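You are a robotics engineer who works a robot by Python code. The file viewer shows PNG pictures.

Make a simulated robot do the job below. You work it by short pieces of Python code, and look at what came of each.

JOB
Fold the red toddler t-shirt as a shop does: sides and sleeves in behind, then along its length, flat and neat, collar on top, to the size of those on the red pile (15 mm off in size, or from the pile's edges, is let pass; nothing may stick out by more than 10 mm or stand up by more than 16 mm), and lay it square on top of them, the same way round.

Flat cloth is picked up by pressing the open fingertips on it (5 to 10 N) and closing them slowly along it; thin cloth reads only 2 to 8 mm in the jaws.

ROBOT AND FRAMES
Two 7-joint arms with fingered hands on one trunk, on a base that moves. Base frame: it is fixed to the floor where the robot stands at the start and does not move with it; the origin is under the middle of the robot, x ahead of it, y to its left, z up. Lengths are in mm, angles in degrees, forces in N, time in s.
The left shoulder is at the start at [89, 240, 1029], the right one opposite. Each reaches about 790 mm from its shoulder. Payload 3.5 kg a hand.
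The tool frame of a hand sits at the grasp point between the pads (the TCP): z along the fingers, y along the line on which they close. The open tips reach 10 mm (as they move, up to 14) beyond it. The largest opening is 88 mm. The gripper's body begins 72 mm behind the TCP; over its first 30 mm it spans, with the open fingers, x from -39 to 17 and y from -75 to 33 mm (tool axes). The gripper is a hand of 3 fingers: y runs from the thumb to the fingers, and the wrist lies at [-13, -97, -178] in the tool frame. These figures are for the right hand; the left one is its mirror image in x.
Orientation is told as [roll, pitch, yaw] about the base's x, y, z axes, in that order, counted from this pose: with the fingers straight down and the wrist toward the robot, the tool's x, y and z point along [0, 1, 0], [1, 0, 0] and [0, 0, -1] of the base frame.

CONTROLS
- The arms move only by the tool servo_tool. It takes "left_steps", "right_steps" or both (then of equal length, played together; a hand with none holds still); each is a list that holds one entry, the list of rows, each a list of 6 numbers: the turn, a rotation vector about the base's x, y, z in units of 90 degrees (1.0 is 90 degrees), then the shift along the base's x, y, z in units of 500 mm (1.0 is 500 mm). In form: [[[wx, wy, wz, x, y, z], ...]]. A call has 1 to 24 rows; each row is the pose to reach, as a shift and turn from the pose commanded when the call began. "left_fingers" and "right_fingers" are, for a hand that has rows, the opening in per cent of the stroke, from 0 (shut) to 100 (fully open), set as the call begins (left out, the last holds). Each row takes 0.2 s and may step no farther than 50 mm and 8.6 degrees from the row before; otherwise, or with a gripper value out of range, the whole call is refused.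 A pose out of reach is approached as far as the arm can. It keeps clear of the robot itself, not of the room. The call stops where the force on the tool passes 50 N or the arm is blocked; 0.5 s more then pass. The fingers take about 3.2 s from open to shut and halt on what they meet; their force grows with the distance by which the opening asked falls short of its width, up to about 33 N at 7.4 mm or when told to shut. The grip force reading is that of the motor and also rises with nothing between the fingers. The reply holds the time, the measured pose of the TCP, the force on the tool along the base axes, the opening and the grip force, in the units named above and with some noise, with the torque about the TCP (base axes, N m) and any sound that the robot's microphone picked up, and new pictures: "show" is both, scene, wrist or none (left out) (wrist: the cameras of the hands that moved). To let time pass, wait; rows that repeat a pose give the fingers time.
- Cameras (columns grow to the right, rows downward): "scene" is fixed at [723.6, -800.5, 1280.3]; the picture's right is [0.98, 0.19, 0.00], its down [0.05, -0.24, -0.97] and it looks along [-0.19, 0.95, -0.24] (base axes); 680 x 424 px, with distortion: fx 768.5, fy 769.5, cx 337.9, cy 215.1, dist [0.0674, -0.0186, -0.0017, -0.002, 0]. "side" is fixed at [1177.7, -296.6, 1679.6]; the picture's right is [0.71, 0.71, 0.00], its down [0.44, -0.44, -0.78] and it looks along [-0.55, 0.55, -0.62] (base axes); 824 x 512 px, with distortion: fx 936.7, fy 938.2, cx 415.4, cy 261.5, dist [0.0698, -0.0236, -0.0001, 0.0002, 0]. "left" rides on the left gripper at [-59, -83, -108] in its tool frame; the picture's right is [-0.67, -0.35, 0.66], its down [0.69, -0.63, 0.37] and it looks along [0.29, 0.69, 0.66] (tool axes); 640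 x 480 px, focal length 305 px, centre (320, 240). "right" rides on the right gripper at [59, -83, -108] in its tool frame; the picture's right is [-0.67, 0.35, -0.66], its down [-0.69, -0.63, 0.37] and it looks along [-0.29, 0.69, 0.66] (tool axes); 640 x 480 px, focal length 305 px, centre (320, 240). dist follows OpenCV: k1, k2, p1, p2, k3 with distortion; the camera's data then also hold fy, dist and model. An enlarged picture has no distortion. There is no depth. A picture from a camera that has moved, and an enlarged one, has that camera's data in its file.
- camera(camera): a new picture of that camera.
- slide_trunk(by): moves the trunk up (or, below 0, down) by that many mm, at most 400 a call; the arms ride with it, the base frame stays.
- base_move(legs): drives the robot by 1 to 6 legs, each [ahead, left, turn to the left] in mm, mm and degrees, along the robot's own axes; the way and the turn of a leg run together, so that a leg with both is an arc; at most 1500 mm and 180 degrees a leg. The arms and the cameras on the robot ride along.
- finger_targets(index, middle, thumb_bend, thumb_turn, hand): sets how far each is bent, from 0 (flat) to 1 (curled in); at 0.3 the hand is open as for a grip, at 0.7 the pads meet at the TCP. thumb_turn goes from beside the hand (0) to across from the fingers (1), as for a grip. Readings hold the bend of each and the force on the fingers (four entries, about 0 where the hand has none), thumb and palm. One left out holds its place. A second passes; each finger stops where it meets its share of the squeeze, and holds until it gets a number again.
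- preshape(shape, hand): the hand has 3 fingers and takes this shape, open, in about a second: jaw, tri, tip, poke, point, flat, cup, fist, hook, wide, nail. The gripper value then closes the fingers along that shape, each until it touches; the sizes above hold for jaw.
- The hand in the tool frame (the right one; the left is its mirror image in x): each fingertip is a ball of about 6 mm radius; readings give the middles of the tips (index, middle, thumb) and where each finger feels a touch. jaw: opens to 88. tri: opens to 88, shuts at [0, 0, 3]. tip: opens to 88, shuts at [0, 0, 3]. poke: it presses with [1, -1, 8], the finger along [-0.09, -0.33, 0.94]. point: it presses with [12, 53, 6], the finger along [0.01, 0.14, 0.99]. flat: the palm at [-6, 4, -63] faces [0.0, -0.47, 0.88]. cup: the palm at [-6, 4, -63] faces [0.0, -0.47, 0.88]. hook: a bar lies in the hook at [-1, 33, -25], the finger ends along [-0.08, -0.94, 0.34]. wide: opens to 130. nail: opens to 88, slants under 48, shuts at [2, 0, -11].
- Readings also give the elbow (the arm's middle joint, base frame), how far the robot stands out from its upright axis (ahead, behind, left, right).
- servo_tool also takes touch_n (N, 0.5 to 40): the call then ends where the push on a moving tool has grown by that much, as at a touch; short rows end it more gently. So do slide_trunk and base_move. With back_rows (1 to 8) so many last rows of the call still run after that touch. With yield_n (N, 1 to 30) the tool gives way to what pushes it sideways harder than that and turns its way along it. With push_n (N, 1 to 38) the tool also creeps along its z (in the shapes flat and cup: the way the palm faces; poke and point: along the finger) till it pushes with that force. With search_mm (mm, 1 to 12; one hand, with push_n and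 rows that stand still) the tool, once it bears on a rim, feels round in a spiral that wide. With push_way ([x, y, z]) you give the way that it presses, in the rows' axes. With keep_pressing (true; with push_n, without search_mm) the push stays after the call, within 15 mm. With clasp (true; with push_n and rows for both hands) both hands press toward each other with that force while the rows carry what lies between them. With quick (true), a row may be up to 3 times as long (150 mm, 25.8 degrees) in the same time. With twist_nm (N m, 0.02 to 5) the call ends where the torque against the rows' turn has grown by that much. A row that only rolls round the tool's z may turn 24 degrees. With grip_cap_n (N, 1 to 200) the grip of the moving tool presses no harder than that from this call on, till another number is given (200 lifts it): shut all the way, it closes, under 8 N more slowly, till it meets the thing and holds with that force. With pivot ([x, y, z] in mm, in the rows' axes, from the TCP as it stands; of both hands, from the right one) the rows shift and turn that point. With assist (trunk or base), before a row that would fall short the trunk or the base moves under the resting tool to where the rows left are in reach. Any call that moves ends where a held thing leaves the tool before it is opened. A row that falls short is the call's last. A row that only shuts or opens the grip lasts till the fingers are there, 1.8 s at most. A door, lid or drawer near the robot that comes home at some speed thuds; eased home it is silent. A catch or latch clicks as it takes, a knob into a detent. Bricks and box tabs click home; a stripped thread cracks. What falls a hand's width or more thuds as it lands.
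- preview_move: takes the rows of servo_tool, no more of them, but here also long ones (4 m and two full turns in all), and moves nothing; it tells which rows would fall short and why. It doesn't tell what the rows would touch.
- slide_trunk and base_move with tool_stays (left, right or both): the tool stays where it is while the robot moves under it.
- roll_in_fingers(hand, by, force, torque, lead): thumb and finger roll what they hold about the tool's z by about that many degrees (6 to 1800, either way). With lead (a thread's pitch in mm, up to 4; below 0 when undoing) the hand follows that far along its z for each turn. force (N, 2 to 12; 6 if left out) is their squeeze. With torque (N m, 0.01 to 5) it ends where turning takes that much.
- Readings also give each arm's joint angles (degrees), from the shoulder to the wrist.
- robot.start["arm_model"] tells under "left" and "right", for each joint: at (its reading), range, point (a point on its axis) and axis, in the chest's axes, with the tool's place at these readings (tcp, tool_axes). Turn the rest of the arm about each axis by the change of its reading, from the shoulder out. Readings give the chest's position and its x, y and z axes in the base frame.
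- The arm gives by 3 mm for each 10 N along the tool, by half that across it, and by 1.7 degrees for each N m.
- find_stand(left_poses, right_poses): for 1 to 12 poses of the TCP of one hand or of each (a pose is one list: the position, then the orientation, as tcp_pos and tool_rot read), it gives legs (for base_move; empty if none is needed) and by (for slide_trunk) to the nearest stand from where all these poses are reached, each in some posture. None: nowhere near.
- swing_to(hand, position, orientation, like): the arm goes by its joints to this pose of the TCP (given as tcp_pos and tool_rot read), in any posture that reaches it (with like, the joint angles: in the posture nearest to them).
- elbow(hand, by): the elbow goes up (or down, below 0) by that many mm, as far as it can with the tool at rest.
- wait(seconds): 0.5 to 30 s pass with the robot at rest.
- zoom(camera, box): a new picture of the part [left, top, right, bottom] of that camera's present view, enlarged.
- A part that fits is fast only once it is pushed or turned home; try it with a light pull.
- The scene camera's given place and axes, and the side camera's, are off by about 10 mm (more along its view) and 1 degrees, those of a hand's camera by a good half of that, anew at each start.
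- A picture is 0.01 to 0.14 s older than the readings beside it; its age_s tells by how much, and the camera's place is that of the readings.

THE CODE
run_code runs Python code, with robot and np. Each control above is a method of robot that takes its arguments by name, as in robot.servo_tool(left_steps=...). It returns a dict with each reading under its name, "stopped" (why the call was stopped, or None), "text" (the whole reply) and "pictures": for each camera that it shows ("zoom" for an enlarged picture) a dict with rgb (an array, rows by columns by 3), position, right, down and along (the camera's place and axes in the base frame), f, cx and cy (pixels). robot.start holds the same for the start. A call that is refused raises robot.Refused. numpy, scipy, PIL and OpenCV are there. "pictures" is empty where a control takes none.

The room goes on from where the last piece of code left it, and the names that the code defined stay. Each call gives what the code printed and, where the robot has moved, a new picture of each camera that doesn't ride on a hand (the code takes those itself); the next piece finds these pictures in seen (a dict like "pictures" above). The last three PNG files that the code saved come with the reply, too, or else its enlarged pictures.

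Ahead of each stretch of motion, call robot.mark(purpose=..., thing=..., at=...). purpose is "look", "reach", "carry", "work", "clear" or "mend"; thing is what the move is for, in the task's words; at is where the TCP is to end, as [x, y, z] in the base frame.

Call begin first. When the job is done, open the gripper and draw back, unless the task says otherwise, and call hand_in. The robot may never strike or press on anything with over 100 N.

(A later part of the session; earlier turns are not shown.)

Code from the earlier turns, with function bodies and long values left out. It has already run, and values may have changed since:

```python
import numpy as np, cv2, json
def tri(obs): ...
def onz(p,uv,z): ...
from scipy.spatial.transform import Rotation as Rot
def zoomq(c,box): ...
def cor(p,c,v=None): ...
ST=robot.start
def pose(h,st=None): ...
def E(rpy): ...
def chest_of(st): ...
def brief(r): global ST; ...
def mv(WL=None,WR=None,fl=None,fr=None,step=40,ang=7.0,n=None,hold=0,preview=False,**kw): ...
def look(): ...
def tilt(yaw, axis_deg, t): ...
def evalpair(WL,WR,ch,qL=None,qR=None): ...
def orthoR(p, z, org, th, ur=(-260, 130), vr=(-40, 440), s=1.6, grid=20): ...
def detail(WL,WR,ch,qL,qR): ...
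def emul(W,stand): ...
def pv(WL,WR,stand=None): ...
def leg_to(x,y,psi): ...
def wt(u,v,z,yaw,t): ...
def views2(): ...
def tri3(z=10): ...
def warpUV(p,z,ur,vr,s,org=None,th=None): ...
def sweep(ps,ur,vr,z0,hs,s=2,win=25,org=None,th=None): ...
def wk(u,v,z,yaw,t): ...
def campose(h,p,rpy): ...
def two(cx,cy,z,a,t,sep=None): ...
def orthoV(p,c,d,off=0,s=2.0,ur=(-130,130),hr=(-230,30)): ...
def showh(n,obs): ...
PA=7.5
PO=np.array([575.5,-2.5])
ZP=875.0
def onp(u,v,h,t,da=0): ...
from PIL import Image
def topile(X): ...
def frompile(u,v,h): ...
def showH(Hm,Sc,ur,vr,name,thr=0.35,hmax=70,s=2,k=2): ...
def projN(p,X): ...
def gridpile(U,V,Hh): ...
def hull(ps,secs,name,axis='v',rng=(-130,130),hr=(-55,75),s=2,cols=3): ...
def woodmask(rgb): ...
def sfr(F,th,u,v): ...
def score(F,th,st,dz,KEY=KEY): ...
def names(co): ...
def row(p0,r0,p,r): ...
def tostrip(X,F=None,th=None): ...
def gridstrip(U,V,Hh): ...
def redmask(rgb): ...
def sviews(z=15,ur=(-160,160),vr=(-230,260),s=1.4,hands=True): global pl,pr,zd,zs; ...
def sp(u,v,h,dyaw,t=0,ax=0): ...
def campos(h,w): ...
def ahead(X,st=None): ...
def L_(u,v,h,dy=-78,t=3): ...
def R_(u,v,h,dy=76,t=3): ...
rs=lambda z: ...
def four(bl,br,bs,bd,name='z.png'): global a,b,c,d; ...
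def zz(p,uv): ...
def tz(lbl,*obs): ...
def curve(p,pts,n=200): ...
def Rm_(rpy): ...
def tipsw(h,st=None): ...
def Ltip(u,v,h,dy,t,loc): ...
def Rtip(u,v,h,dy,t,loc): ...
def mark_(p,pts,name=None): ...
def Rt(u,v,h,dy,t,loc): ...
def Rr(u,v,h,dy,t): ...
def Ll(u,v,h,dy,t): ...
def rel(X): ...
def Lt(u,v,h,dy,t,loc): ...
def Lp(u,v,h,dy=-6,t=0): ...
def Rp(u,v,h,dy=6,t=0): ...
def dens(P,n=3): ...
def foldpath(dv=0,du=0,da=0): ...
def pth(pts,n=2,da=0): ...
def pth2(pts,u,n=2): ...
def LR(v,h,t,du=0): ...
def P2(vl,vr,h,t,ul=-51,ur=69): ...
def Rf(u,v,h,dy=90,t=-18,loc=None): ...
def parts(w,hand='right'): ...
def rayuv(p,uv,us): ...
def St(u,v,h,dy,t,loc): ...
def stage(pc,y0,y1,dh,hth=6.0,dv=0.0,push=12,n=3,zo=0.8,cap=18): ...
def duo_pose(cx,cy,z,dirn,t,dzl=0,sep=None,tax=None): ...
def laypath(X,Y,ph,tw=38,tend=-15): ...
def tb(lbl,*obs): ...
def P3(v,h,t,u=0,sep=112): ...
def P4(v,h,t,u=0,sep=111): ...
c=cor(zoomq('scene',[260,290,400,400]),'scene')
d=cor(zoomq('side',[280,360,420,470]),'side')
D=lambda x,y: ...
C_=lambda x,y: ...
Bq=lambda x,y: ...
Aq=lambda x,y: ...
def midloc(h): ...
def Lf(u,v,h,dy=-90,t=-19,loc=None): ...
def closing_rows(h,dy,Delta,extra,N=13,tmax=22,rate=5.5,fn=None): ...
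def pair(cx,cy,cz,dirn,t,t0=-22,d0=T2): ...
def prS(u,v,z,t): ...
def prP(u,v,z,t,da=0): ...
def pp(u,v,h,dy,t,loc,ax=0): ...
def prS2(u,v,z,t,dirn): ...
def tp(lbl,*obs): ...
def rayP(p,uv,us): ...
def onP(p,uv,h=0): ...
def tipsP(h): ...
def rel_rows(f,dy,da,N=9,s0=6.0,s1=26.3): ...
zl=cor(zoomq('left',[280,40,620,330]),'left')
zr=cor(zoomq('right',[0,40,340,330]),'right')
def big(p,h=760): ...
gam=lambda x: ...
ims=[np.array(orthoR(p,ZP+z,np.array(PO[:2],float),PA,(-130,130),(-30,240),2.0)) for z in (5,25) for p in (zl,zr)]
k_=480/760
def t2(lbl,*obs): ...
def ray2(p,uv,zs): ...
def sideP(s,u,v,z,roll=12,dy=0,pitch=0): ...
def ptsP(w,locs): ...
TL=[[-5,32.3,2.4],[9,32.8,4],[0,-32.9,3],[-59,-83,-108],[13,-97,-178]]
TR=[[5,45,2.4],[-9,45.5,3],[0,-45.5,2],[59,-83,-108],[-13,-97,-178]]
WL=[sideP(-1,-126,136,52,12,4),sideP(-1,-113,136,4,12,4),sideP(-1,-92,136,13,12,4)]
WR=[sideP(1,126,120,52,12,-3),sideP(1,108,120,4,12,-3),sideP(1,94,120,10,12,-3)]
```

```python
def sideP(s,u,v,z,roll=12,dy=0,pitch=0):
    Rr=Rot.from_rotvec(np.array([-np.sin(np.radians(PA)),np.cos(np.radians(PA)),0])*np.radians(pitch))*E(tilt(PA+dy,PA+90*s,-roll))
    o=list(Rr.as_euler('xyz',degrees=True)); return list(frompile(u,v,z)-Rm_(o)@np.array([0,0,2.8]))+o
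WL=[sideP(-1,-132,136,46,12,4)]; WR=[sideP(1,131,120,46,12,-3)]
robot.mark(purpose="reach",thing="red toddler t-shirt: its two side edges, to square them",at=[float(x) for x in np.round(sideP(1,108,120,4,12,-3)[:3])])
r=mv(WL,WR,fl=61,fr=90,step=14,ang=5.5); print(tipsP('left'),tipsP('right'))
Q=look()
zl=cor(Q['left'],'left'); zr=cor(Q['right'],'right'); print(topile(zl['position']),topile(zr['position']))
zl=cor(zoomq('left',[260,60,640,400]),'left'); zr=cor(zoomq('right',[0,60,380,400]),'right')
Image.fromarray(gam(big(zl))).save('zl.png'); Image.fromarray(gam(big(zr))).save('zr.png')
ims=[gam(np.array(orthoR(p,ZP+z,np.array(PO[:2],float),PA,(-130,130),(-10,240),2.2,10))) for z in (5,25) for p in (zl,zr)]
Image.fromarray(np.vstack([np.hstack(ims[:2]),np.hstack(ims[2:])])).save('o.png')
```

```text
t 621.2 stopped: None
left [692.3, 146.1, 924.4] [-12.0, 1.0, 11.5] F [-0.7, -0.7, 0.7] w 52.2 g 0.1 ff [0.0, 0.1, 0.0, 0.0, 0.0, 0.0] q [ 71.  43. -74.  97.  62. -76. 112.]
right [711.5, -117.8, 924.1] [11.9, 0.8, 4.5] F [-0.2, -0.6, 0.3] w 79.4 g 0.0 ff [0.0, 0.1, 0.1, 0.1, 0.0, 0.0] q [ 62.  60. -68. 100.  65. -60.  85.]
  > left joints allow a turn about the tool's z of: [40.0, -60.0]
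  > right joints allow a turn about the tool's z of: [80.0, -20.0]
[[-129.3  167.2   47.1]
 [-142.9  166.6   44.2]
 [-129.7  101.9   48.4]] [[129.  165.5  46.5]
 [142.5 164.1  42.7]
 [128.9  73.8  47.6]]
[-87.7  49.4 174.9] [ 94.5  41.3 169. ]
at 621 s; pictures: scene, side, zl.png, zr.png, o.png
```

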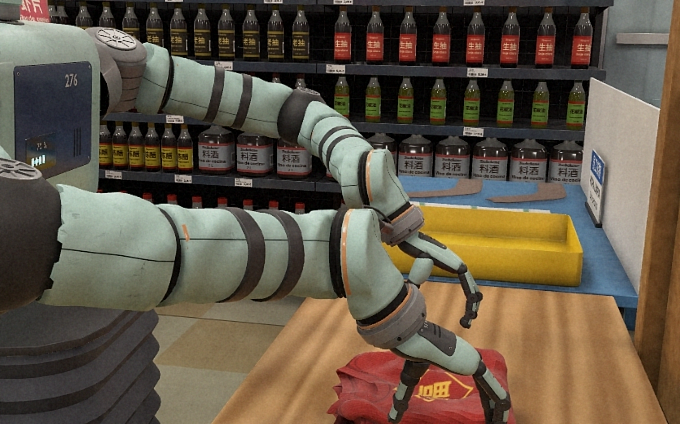

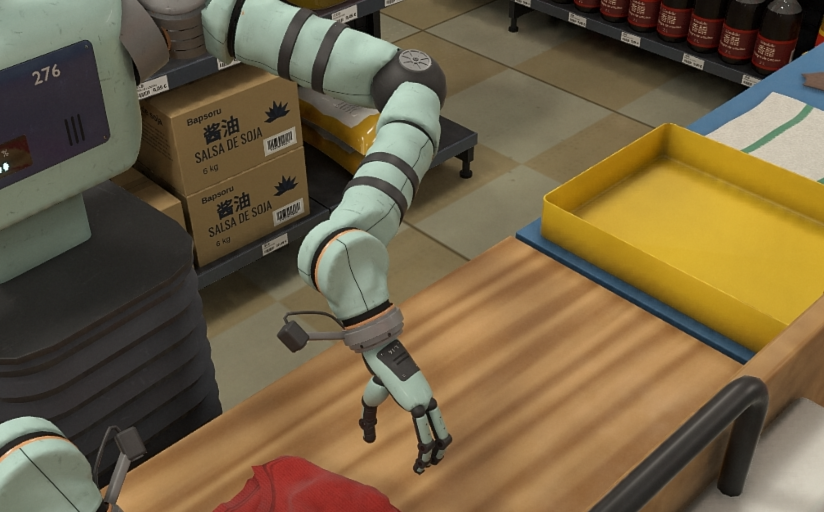

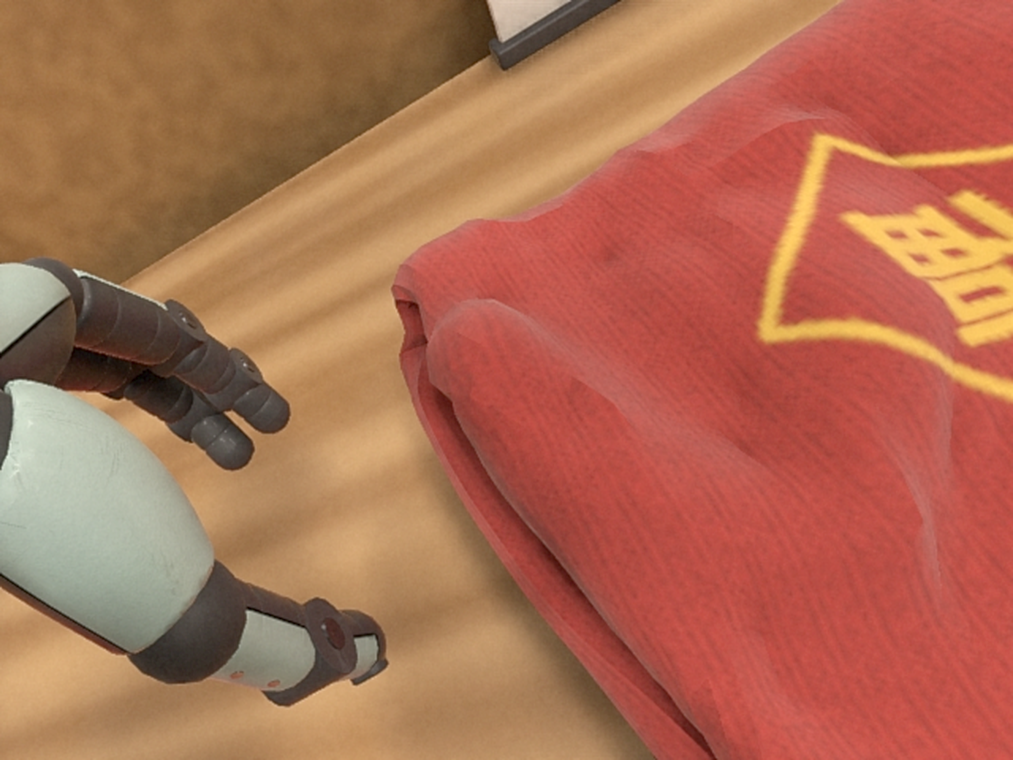

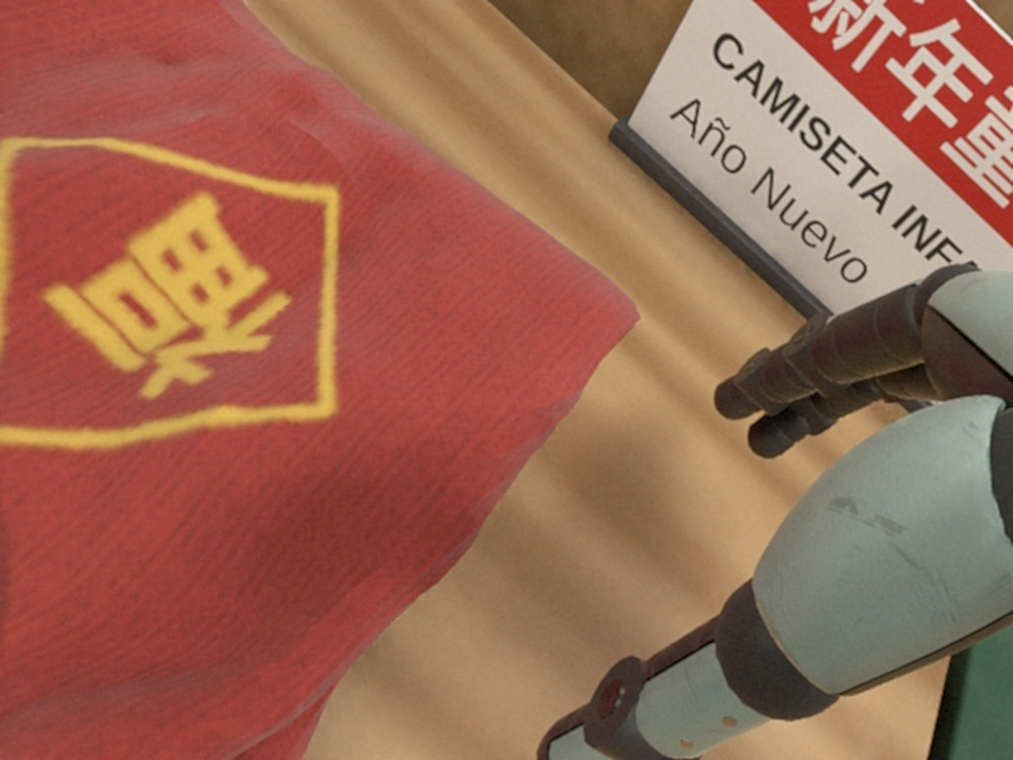

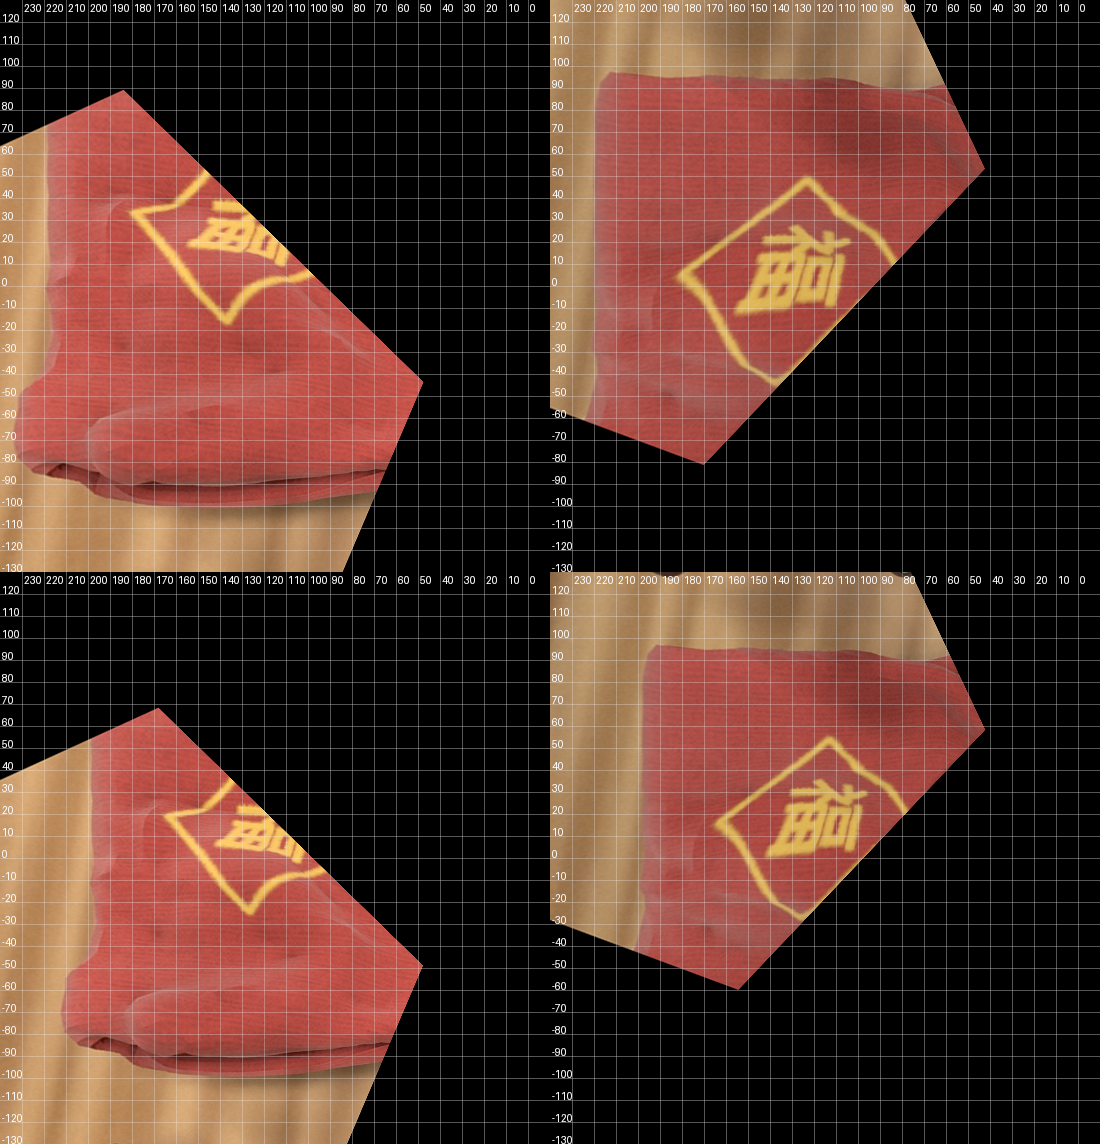

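```python
WL=[sideP(-1,-117,136,12,12,4),sideP(-1,-109,136,1,12,4),sideP(-1,-101,136,4,12,4),sideP(-1,-91,136,11,12,4)]
WR=[sideP(1,114,134,16,10,-3),sideP(1,106,138,6,10,-3),sideP(1,100,138,7,10,-3),sideP(1,93,138,9,10,-3)]
robot.mark(purpose="work",thing="red toddler t-shirt: square its sides to the pile",at=[float(x) for x in np.round(WR[-1][:3])])
r=mv(WL[:2],WR[:2],step=12,ang=4)
r=mv(WL[2:],WR[2:],step=4,ang=4); print(tipsP('left'),tipsP('right'))
def pviews(zs=(5,25),bl=[240,20,640,420],br=[0,20,400,420],bs=[320,310,530,424]):
    global zl,zr,c,d,Q
    zl=cor(zoomq('left',bl),'left'); zr=cor(zoomq('right',br),'right'); c=cor(zoomq('scene',bs),'scene'); d=cor(zoomq('side',[200,420,420,512]),'side')
    Image.fromarray(np.hstack([gam(big(zl,600)),gam(big(zr,600))])).save('zh.png')
    Image.fromarray(np.hstack([gam(rs(c)),gam(rs(d))])).save('zc.png')
    pl_=cor(robot.camera(camera='left')['pictures']['left'],'left'); pr_=cor(robot.camera(camera='right')['pictures']['right'],'right'); Q={'left':pl_,'right':pr_}
    ims=[gam(np.array(orthoR(p,ZP+z,np.array(PO[:2],float),PA,(-130,130),(-10,240),2.2,10))) for z in zs for p in (pl_,pr_)]
    Image.fromarray(np.vstack([np.hstack(ims[i:i+2]) for i in range(0,len(ims),2)])).save('o.png')
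    print('cams',topile(zl['position']),topile(zr['position']))
pviews((8,))
```

```text
t 622.9 stopped: None
left [696.2, 124.3, 878.1] [-12.0, 0.6, 11.4] F [0.3, -0.3, -0.3] w 52.2 g 0.1 ff [0.0, 0.0, 0.0, 0.1, 0.0, 0.0] q [ 68.  36. -77.  90.  55. -72. 113.]
right [726.4, -90.4, 883.8] [10.0, 0.7, 4.7] F [0.6, 0.2, 0.1] w 79.4 g 0.0 ff [0.0, 0.1, 0.0, 0.0, 0.1, 0.0] q [ 61.  51. -69.  92.  59. -59.  85.]
  > left joints allow a turn about the tool's z of: [50.0, -60.0]
  > right joints allow a turn about the tool's z of: [80.0, -30.0]
t 624.8 stopped: None
left [698.4, 105.5, 889.0] [-12.0, 0.6, 11.4] F [-0.7, 0.4, 0.7] w 52.2 g 0.0 ff [0.1, 0.1, 0.0, 0.0, 0.1, 0.0] q [ 70.  34. -76.  89.  56. -75. 114.]
right [724.4, -77.0, 886.6] [10.0, 0.7, 4.6] F [0.4, 0.5, -0.5] w 79.4 g 0.0 ff [0.0, 0.0, 0.1, 0.0, 0.1, 0.0] q [ 62.  49. -69.  92.  59. -61.  87.]
  > left joints allow a turn about the tool's z of: [50.0, -60.0]
  > right joints allow a turn about the tool's z of: [80.0, -30.0]
[[ -88.2  168.    12. ]
 [-101.8  167.4    9.1]
 [ -88.7  102.6   12.7]] [[ 90.3 183.6   8.9]
 [103.8 182.3   5.5]
 [ 90.3  91.9  10. ]]
cams [-46.8  49.3 138.9] [ 52.   59.5 130.2]
at 625 s; pictures: scene, side, zh.png, zc.png, o.png
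```

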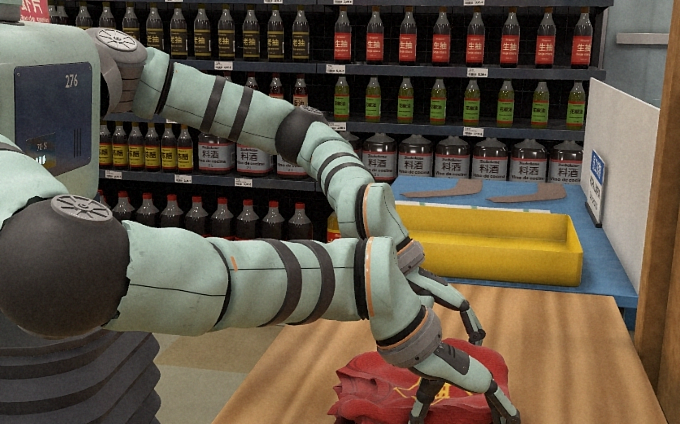

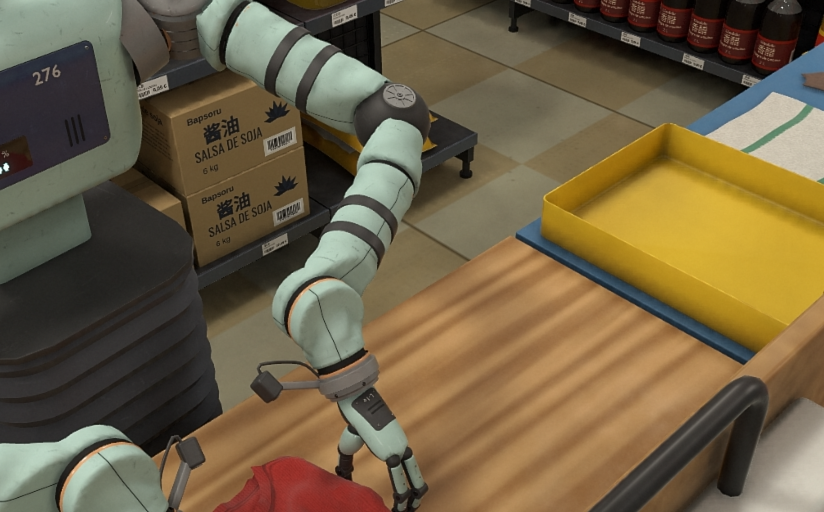

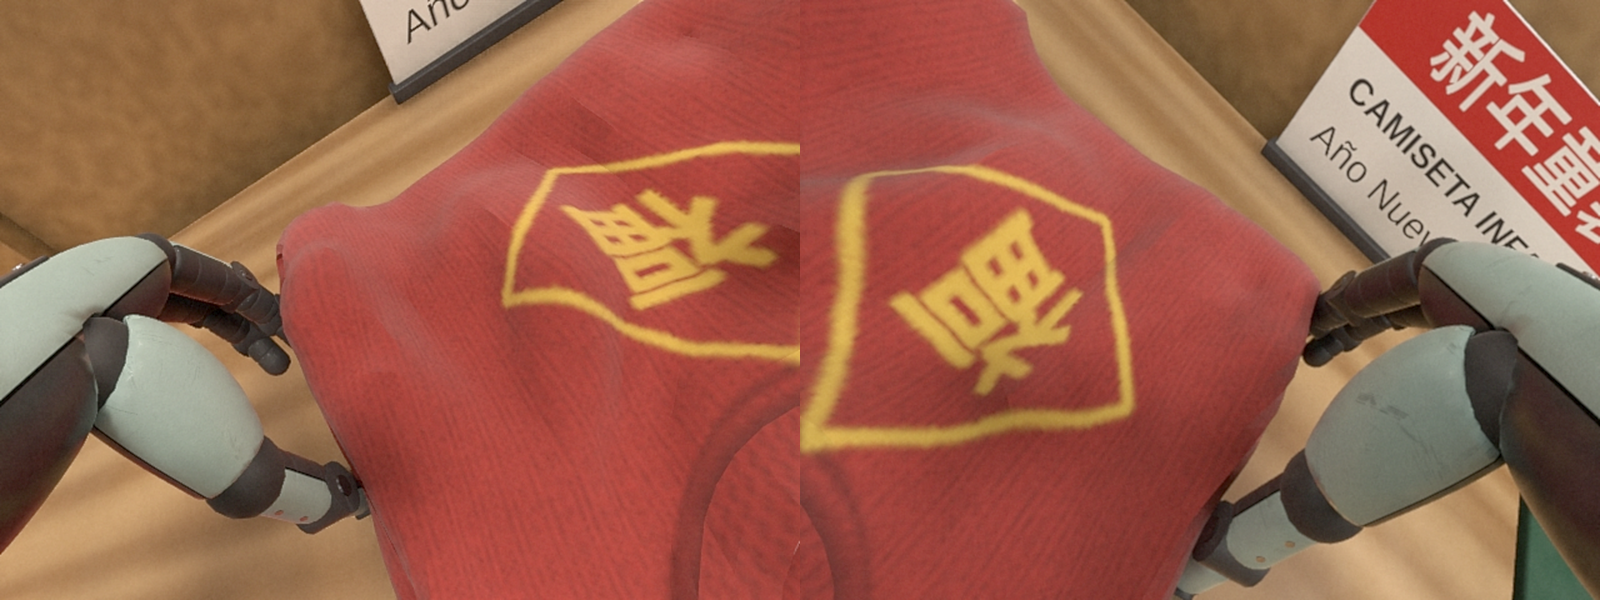

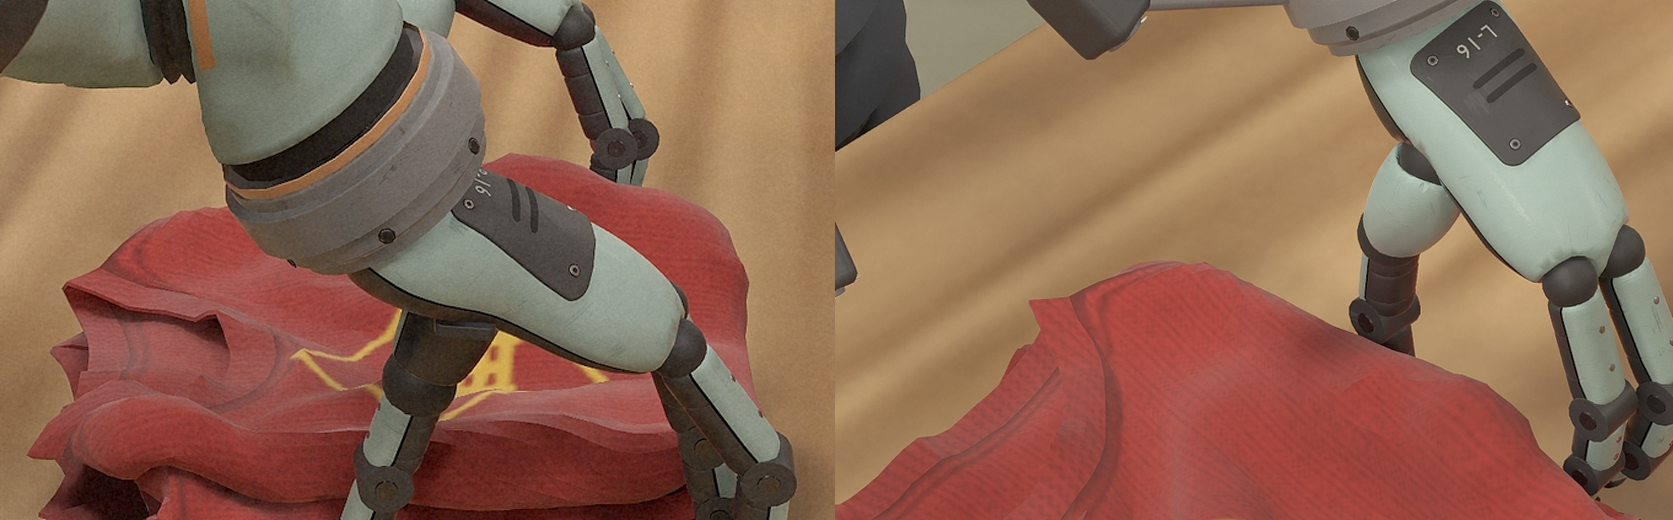

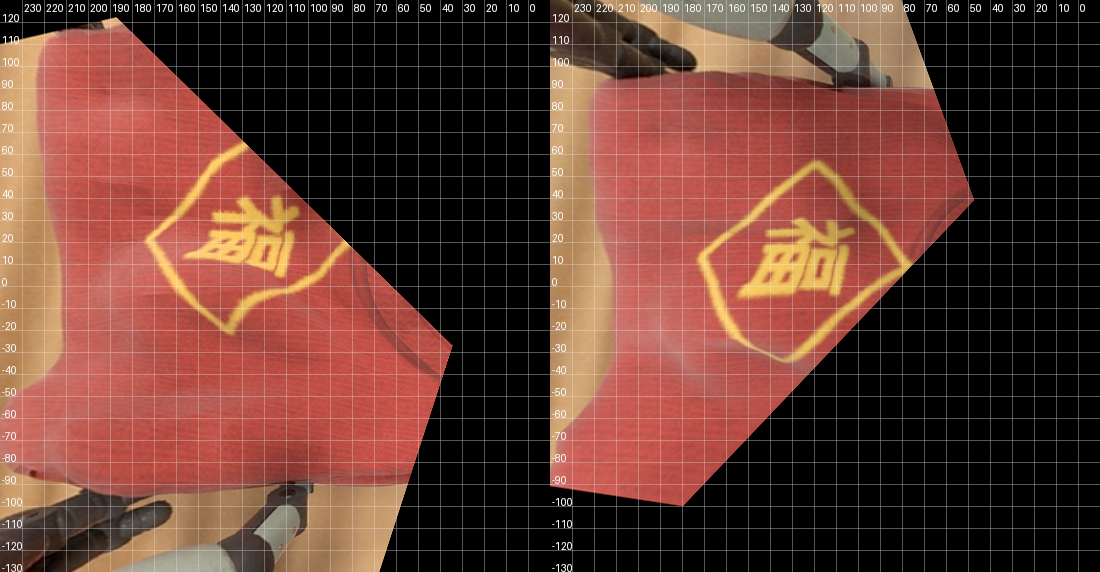

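```python
WL=[sideP(-1,-106,136,13,12,4),sideP(-1,-122,136,24,12,4),sideP(-1,-132,136,46,12,4)]
WR=[sideP(1,106,137,11,10,-3),sideP(1,121,132,24,11,-3),sideP(1,131,128,46,12,-3)]
robot.mark(purpose="clear",thing="red toddler t-shirt: fingertips off its sides",at=[float(x) for x in np.round(WR[-1][:3])])
r=mv(WL,WR,step=9,ang=4)
pviews((5,25),[260,20,640,420],[0,20,380,420])
```

```text
t 627.1 stopped: None
left [692.7, 146.7, 923.2] [-11.9, 1.1, 11.4] F [0.0, 0.9, -0.3] w 52.2 g 0.0 ff [0.1, 0.0, 0.0, 0.0, 0.0, 0.0] q [ 71.  43. -75.  96.  62. -75. 112.]
right [719.4, -116.5, 923.6] [11.7, 0.5, 4.7] F [-0.1, -0.4, 0.7] w 79.4 g 0.1 ff [0.1, 0.1, 0.1, 0.0, 0.1, 0.1] q [ 62.  58. -67.  98.  65. -60.  83.]
  > left joints allow a turn about the tool's z of: [40.0, -60.0]
  > right joints allow a turn about the tool's z of: [80.0, -20.0]
cams [-88.3  50.1 173.9] [ 94.2  48.6 168. ]
at 627 s; pictures: scene, side, zh.png, zc.png, o.png
```

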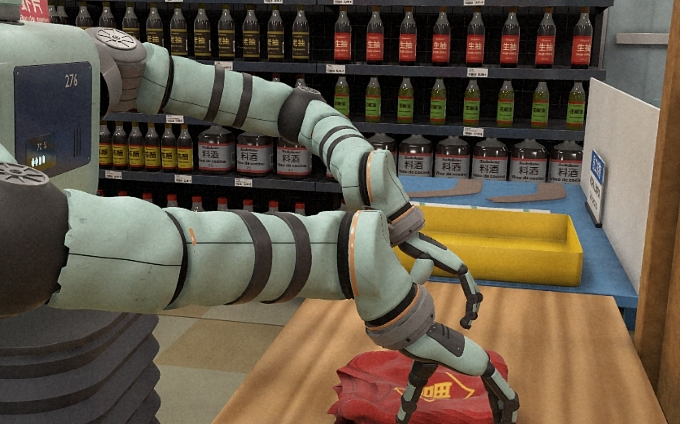

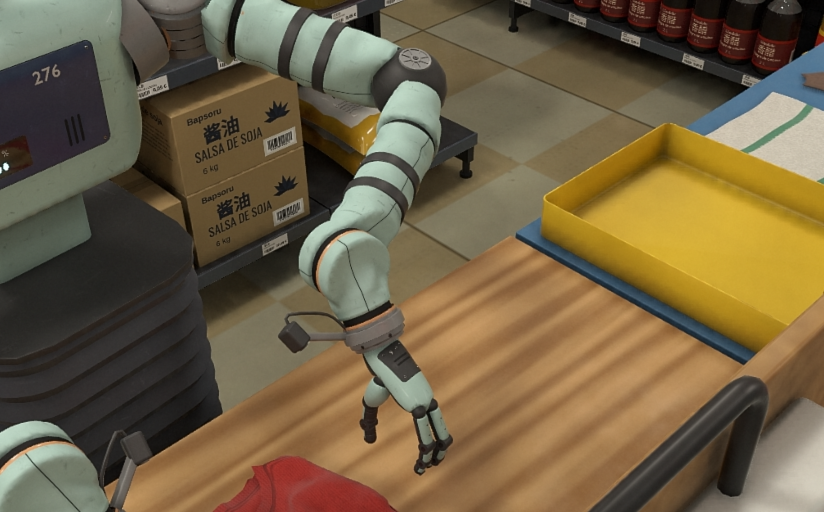

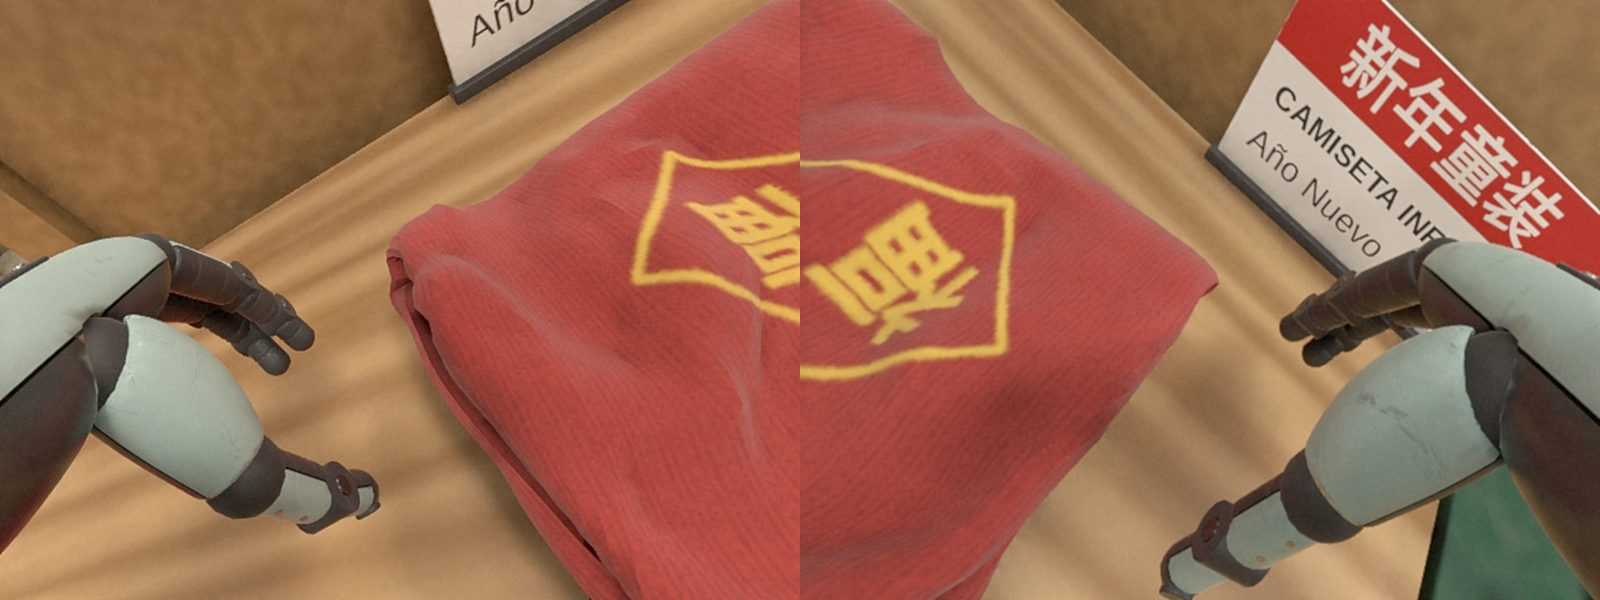

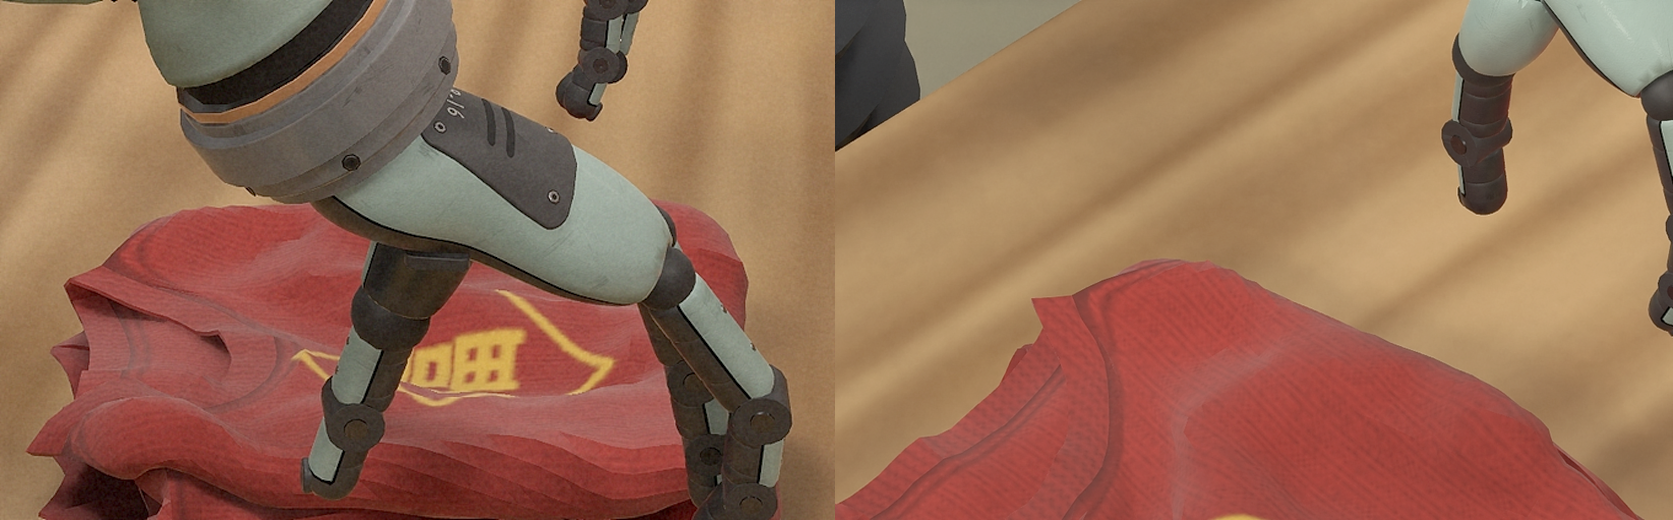

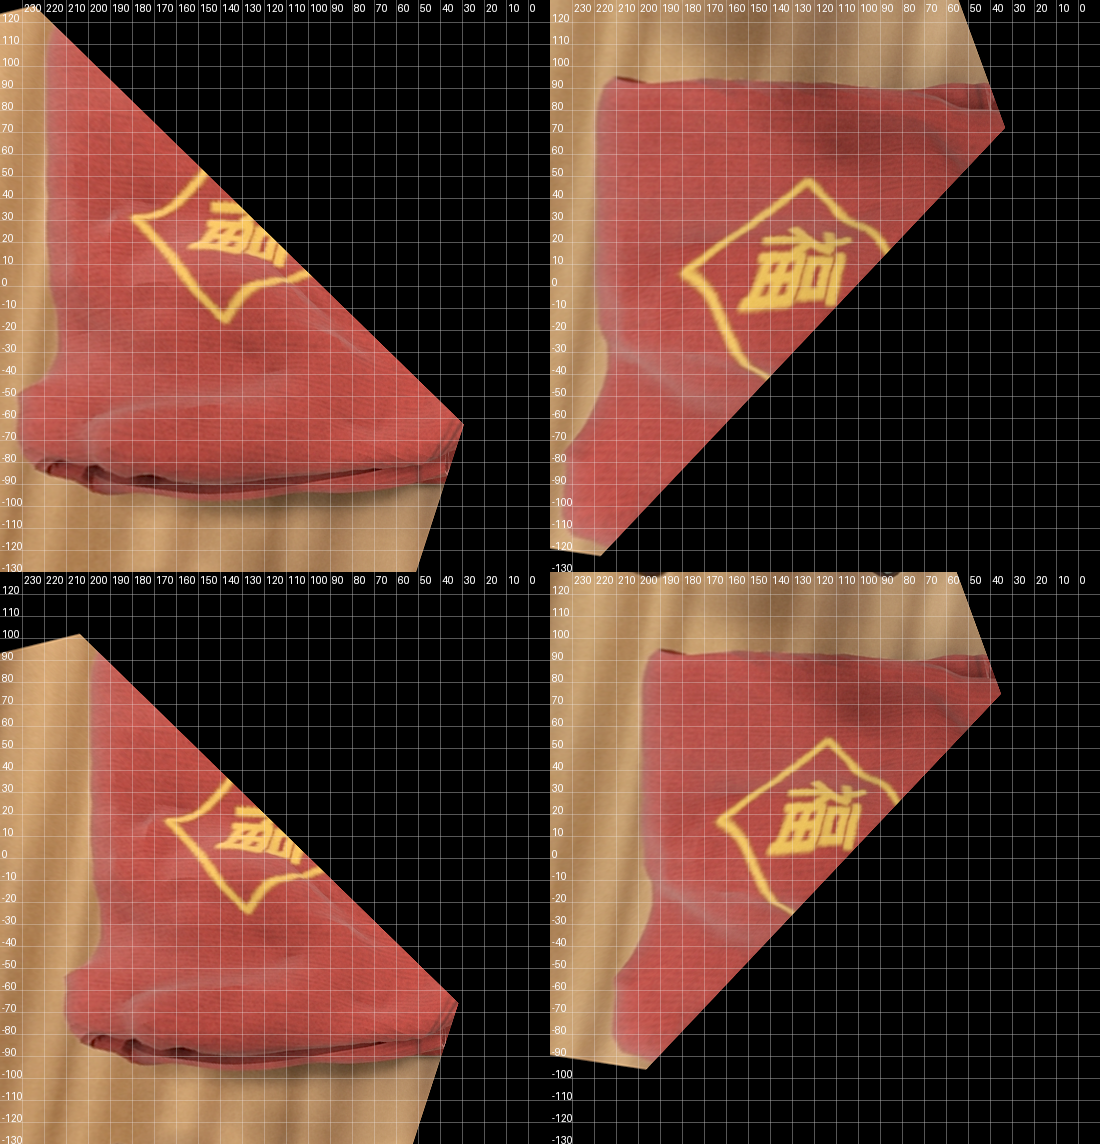

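```python
lFL=np.array([0.75,82.5,-15.0]); lR30=np.array([-2.0,19.5,4.0])
def LF(u,v,h,dy=-85,t=-21): return pp(u,v,h,dy,t,lFL,dy)
def RA(u,v,h,dy=45,t=8): return pp(u,v,h,dy,t,lR30,dy)
for dyL,dyR in [(-85,45),(-75,45),(-70,55)]:
    WL=[LF(-45,168,70,dyL,-17),LF(-36,166,12,dyL),LF(-33,152,11,dyL),LF(-33,152,11,dyL),LF(-33,80,10,dyL),LF(-30,10,8,dyL),LF(-30,-5,30,dyL)]
    WR=[RA(20,190,75,dyR),RA(0,190,70,dyR),RA(-40,190,55,dyR),RA(-58,186,4,dyR),RA(-58,186,4,dyR),RA(-58,186,4,dyR),RA(-58,186,4,dyR)]
    print(dyL,dyR,evalpair(WL,WR,chest_of(ST),ST['left_joint angles'],ST['right_joint angles']))
    if dyL==-75: detail(WL,WR,chest_of(ST),ST['left_joint angles'],ST['right_joint angles']); pv(WL,WR)
FL=[[-8.3,80,-17],[9.8,85,-13],[-39.3,44.1,-37.4],[-6,4,-63],[-59,-83,-108],[13,-97,-178]]
print(ptsP(LF(-33,152,11,-75),FL)); print(ptsP(RA(-58,186,4),[[5,19,4],[-9,20,4],[0,-20,3],[0,45,-45],[59,-83,-108],[-13,-97,-178]]))
```

```text
-85 45 (0, 17, 15)
-75 45 (0, 17, 22)
[707. 133. 913.] [  96.   38. -126.   71.   29.   32.   53.] 0 21 [346. 310.  59.] | [ 79.  37. -71.  66. 104. -65.  13.] 0 60 | 84
[707. 121. 849.] [  82.   33. -118.   61.   25.   35.   47.] 0 29 [348. 306. -14.] | [ 80.  34. -72.  65. 103. -65.  14.] 0 57 | 84
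[694. 116. 848.] [  82.   35. -116.   66.   27.   31.   45.] 0 31 [346. 315. -12.] | [ 81.  28. -73.  60. 100. -63.  16.] 0 51 | 48
[694. 116. 848.] [  82.   35. -116.   66.   27.   31.   45.] 0 31 [346. 315. -12.] | [ 77.  22. -75.  54.  96. -58.  14.] 0 45 | 22
[622. 107. 847.] [  76.   45. -106.   88.   33.   13.   37.] 0 41 [324. 370. -22.] | [ 77.  22. -75.  54.  96. -58.  14.] 0 45 | 78
[553.  94. 845.] [ 62.  51. -93. 104.  35.  -4.  32.] 0 40 [289. 411. -63.] | [ 77.  22. -75.  54.  96. -58.  14.] 0 45 | 105
[539.  92. 867.] [ 62.  54. -90. 110.  36.  -9.  33.] 0 34 [281. 423. -58.] | [ 77.  22. -75.  54.  96. -58.  14.] 0 45 | 99
['every row is in reach']
-70 55 (0, 19, 26)
[[ -33.6  142.5   18. ]
 [ -32.4  161.5   16. ]
 [ -65.   102.    24.2]
 [-118.7  122.1   33.7]
 [-199.    45.7   44.5]
 [-254.5  105.3  104.8]]
[[-62.6 180.7  10.1]
 [-53.4 191.3   9.9]
 [-31.9 157.   16.5]
 [-82.1 207.3  55. ]
 [-40.4  82.1 135.2]
 [ 13.4 130.1 206.4]]
at 627 s; pictures: scene, side
```

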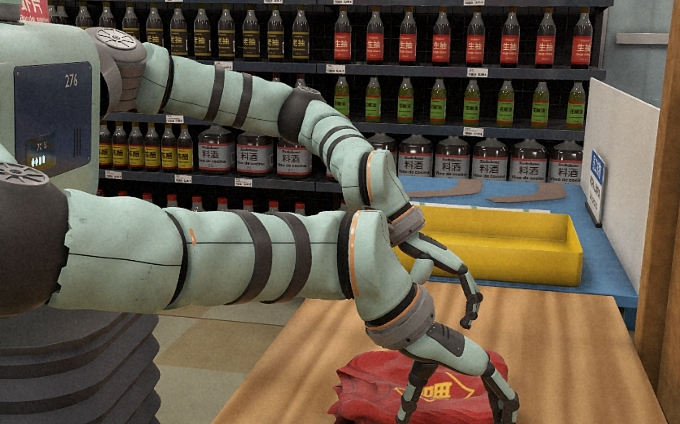

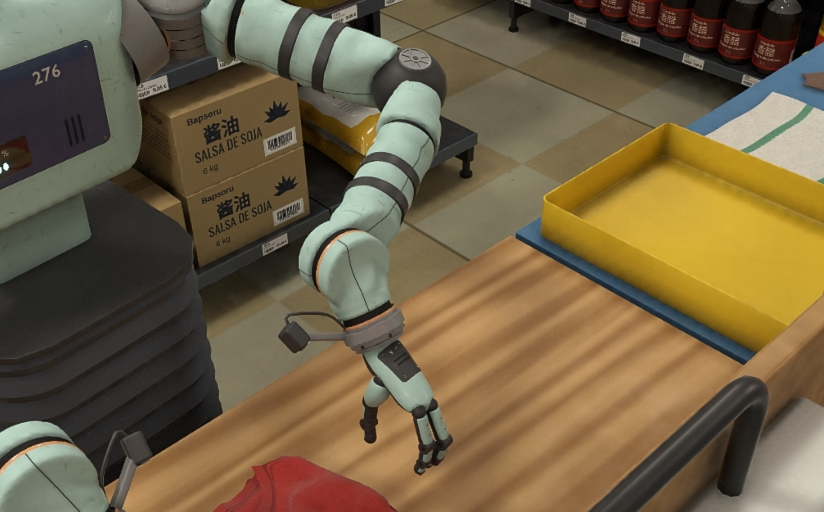

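```python
lR0=np.array([-1.0,1.0,3.2])
def RA(u,v,h,dy=45,t=10): return pp(u,v,h,dy,t,lR0,dy)
robot.mark(purpose="reach",thing="red toddler t-shirt: its left roll, to smooth it flat",at=[float(x) for x in np.round(LF(-36,166,12,-78)[:3])])
r=robot.preshape(shape='flat',hand='left'); brief(r); print(tipsP('left'))
pL,oL=pose('left'); endL=np.array(LF(-48,167,62,-78,-18)); midL=list((pL+endL[:3])/2+[0,8,6])+list(tilt(PA-37,PA-60,-15))
WL=[midL,list(endL)]; WR=[RA(95,160,72,20,0),RA(35,188,72,42,6)]
print(ptsP(midL,FL)); print(evalpair(WL,WR,chest_of(ST),ST['left_joint angles'],ST['right_joint angles']))
r=mv(WL,WR,fr=0,step=22,ang=5.5); print(tipsP('left'),tipsP('right')); print(ST['left_fingertips'])
Q=look()
four([240,0,640,360],[0,20,400,420],[320,290,530,424],[200,420,420,512])
```

```text
t 628.0 stopped: None
left [692.7, 146.4, 923.2] [-12.0, 1.2, 11.4] F [-0.1, 1.0, -0.3] w 80.6 g 0.0 ff [0.0, 0.0, 0.0, 0.0, 0.0, 0.1] q [ 71.  43. -75.  96.  62. -75. 112.]
right [719.4, -116.0, 924.0] [11.7, 0.5, 4.7] F [-0.2, -0.4, 0.8] w 79.4 g 0.1 ff [0.0, 0.1, 0.0, 0.0, 0.0, 0.0] q [ 62.  58. -67.  98.  65. -60.  83.]
[[-130.6  213.4   65.1]
 [-149.2  218.6   55.4]
 [-105.5  183.7   91.6]]
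[[ -85.4  199.7   80.5]
 [ -95.9  215.2   76. ]
 [ -86.2  150.1   94.8]
 [-141.2  135.6  106.6]
 [-159.6   29.5  134.7]
 [-240.    53.2  191.7]]
(0, 15, 96)
t 633.0 stopped: None
left [709.8, 136.7, 903.6] [0.0, -17.9, -70.5] F [-1.2, -1.3, 0.9] w 0.0 g 0.0 ff [0.0, 0.1, 0.0, 0.0, 0.1, 0.0] q [  96.   36. -129.   68.   30.   39.   48.]
right [766.3, -13.4, 956.6] [0.6, 5.7, 49.2] F [0.1, -0.4, 0.5] w 0.0 g 3.1 ff [0.0, 0.0, 0.1, 0.0, 0.0, 0.0] q [ 77.  37. -68.  66. 100. -64.  14.]
  > left joints allow a turn about the tool's z of: [40.0, -150.0]
  > right joints allow a turn about the tool's z of: [110.0, -40.0]
[[-48.6 156.4  72.6]
 [-44.5 177.6  71.7]
 [-81.8 123.8  80.6]] [[ 30.6 185.6  78.7]
 [ 42.6 195.3  78.7]
 [ 39.5 184.1  80.7]]
[[-10.0, 81.4, -19.9], [9.9, 89.2, -16.5], [-35.0, 46.5, -39.6]]
at 633 s; pictures: scene, side, tips.png, hands.png, z.png
```

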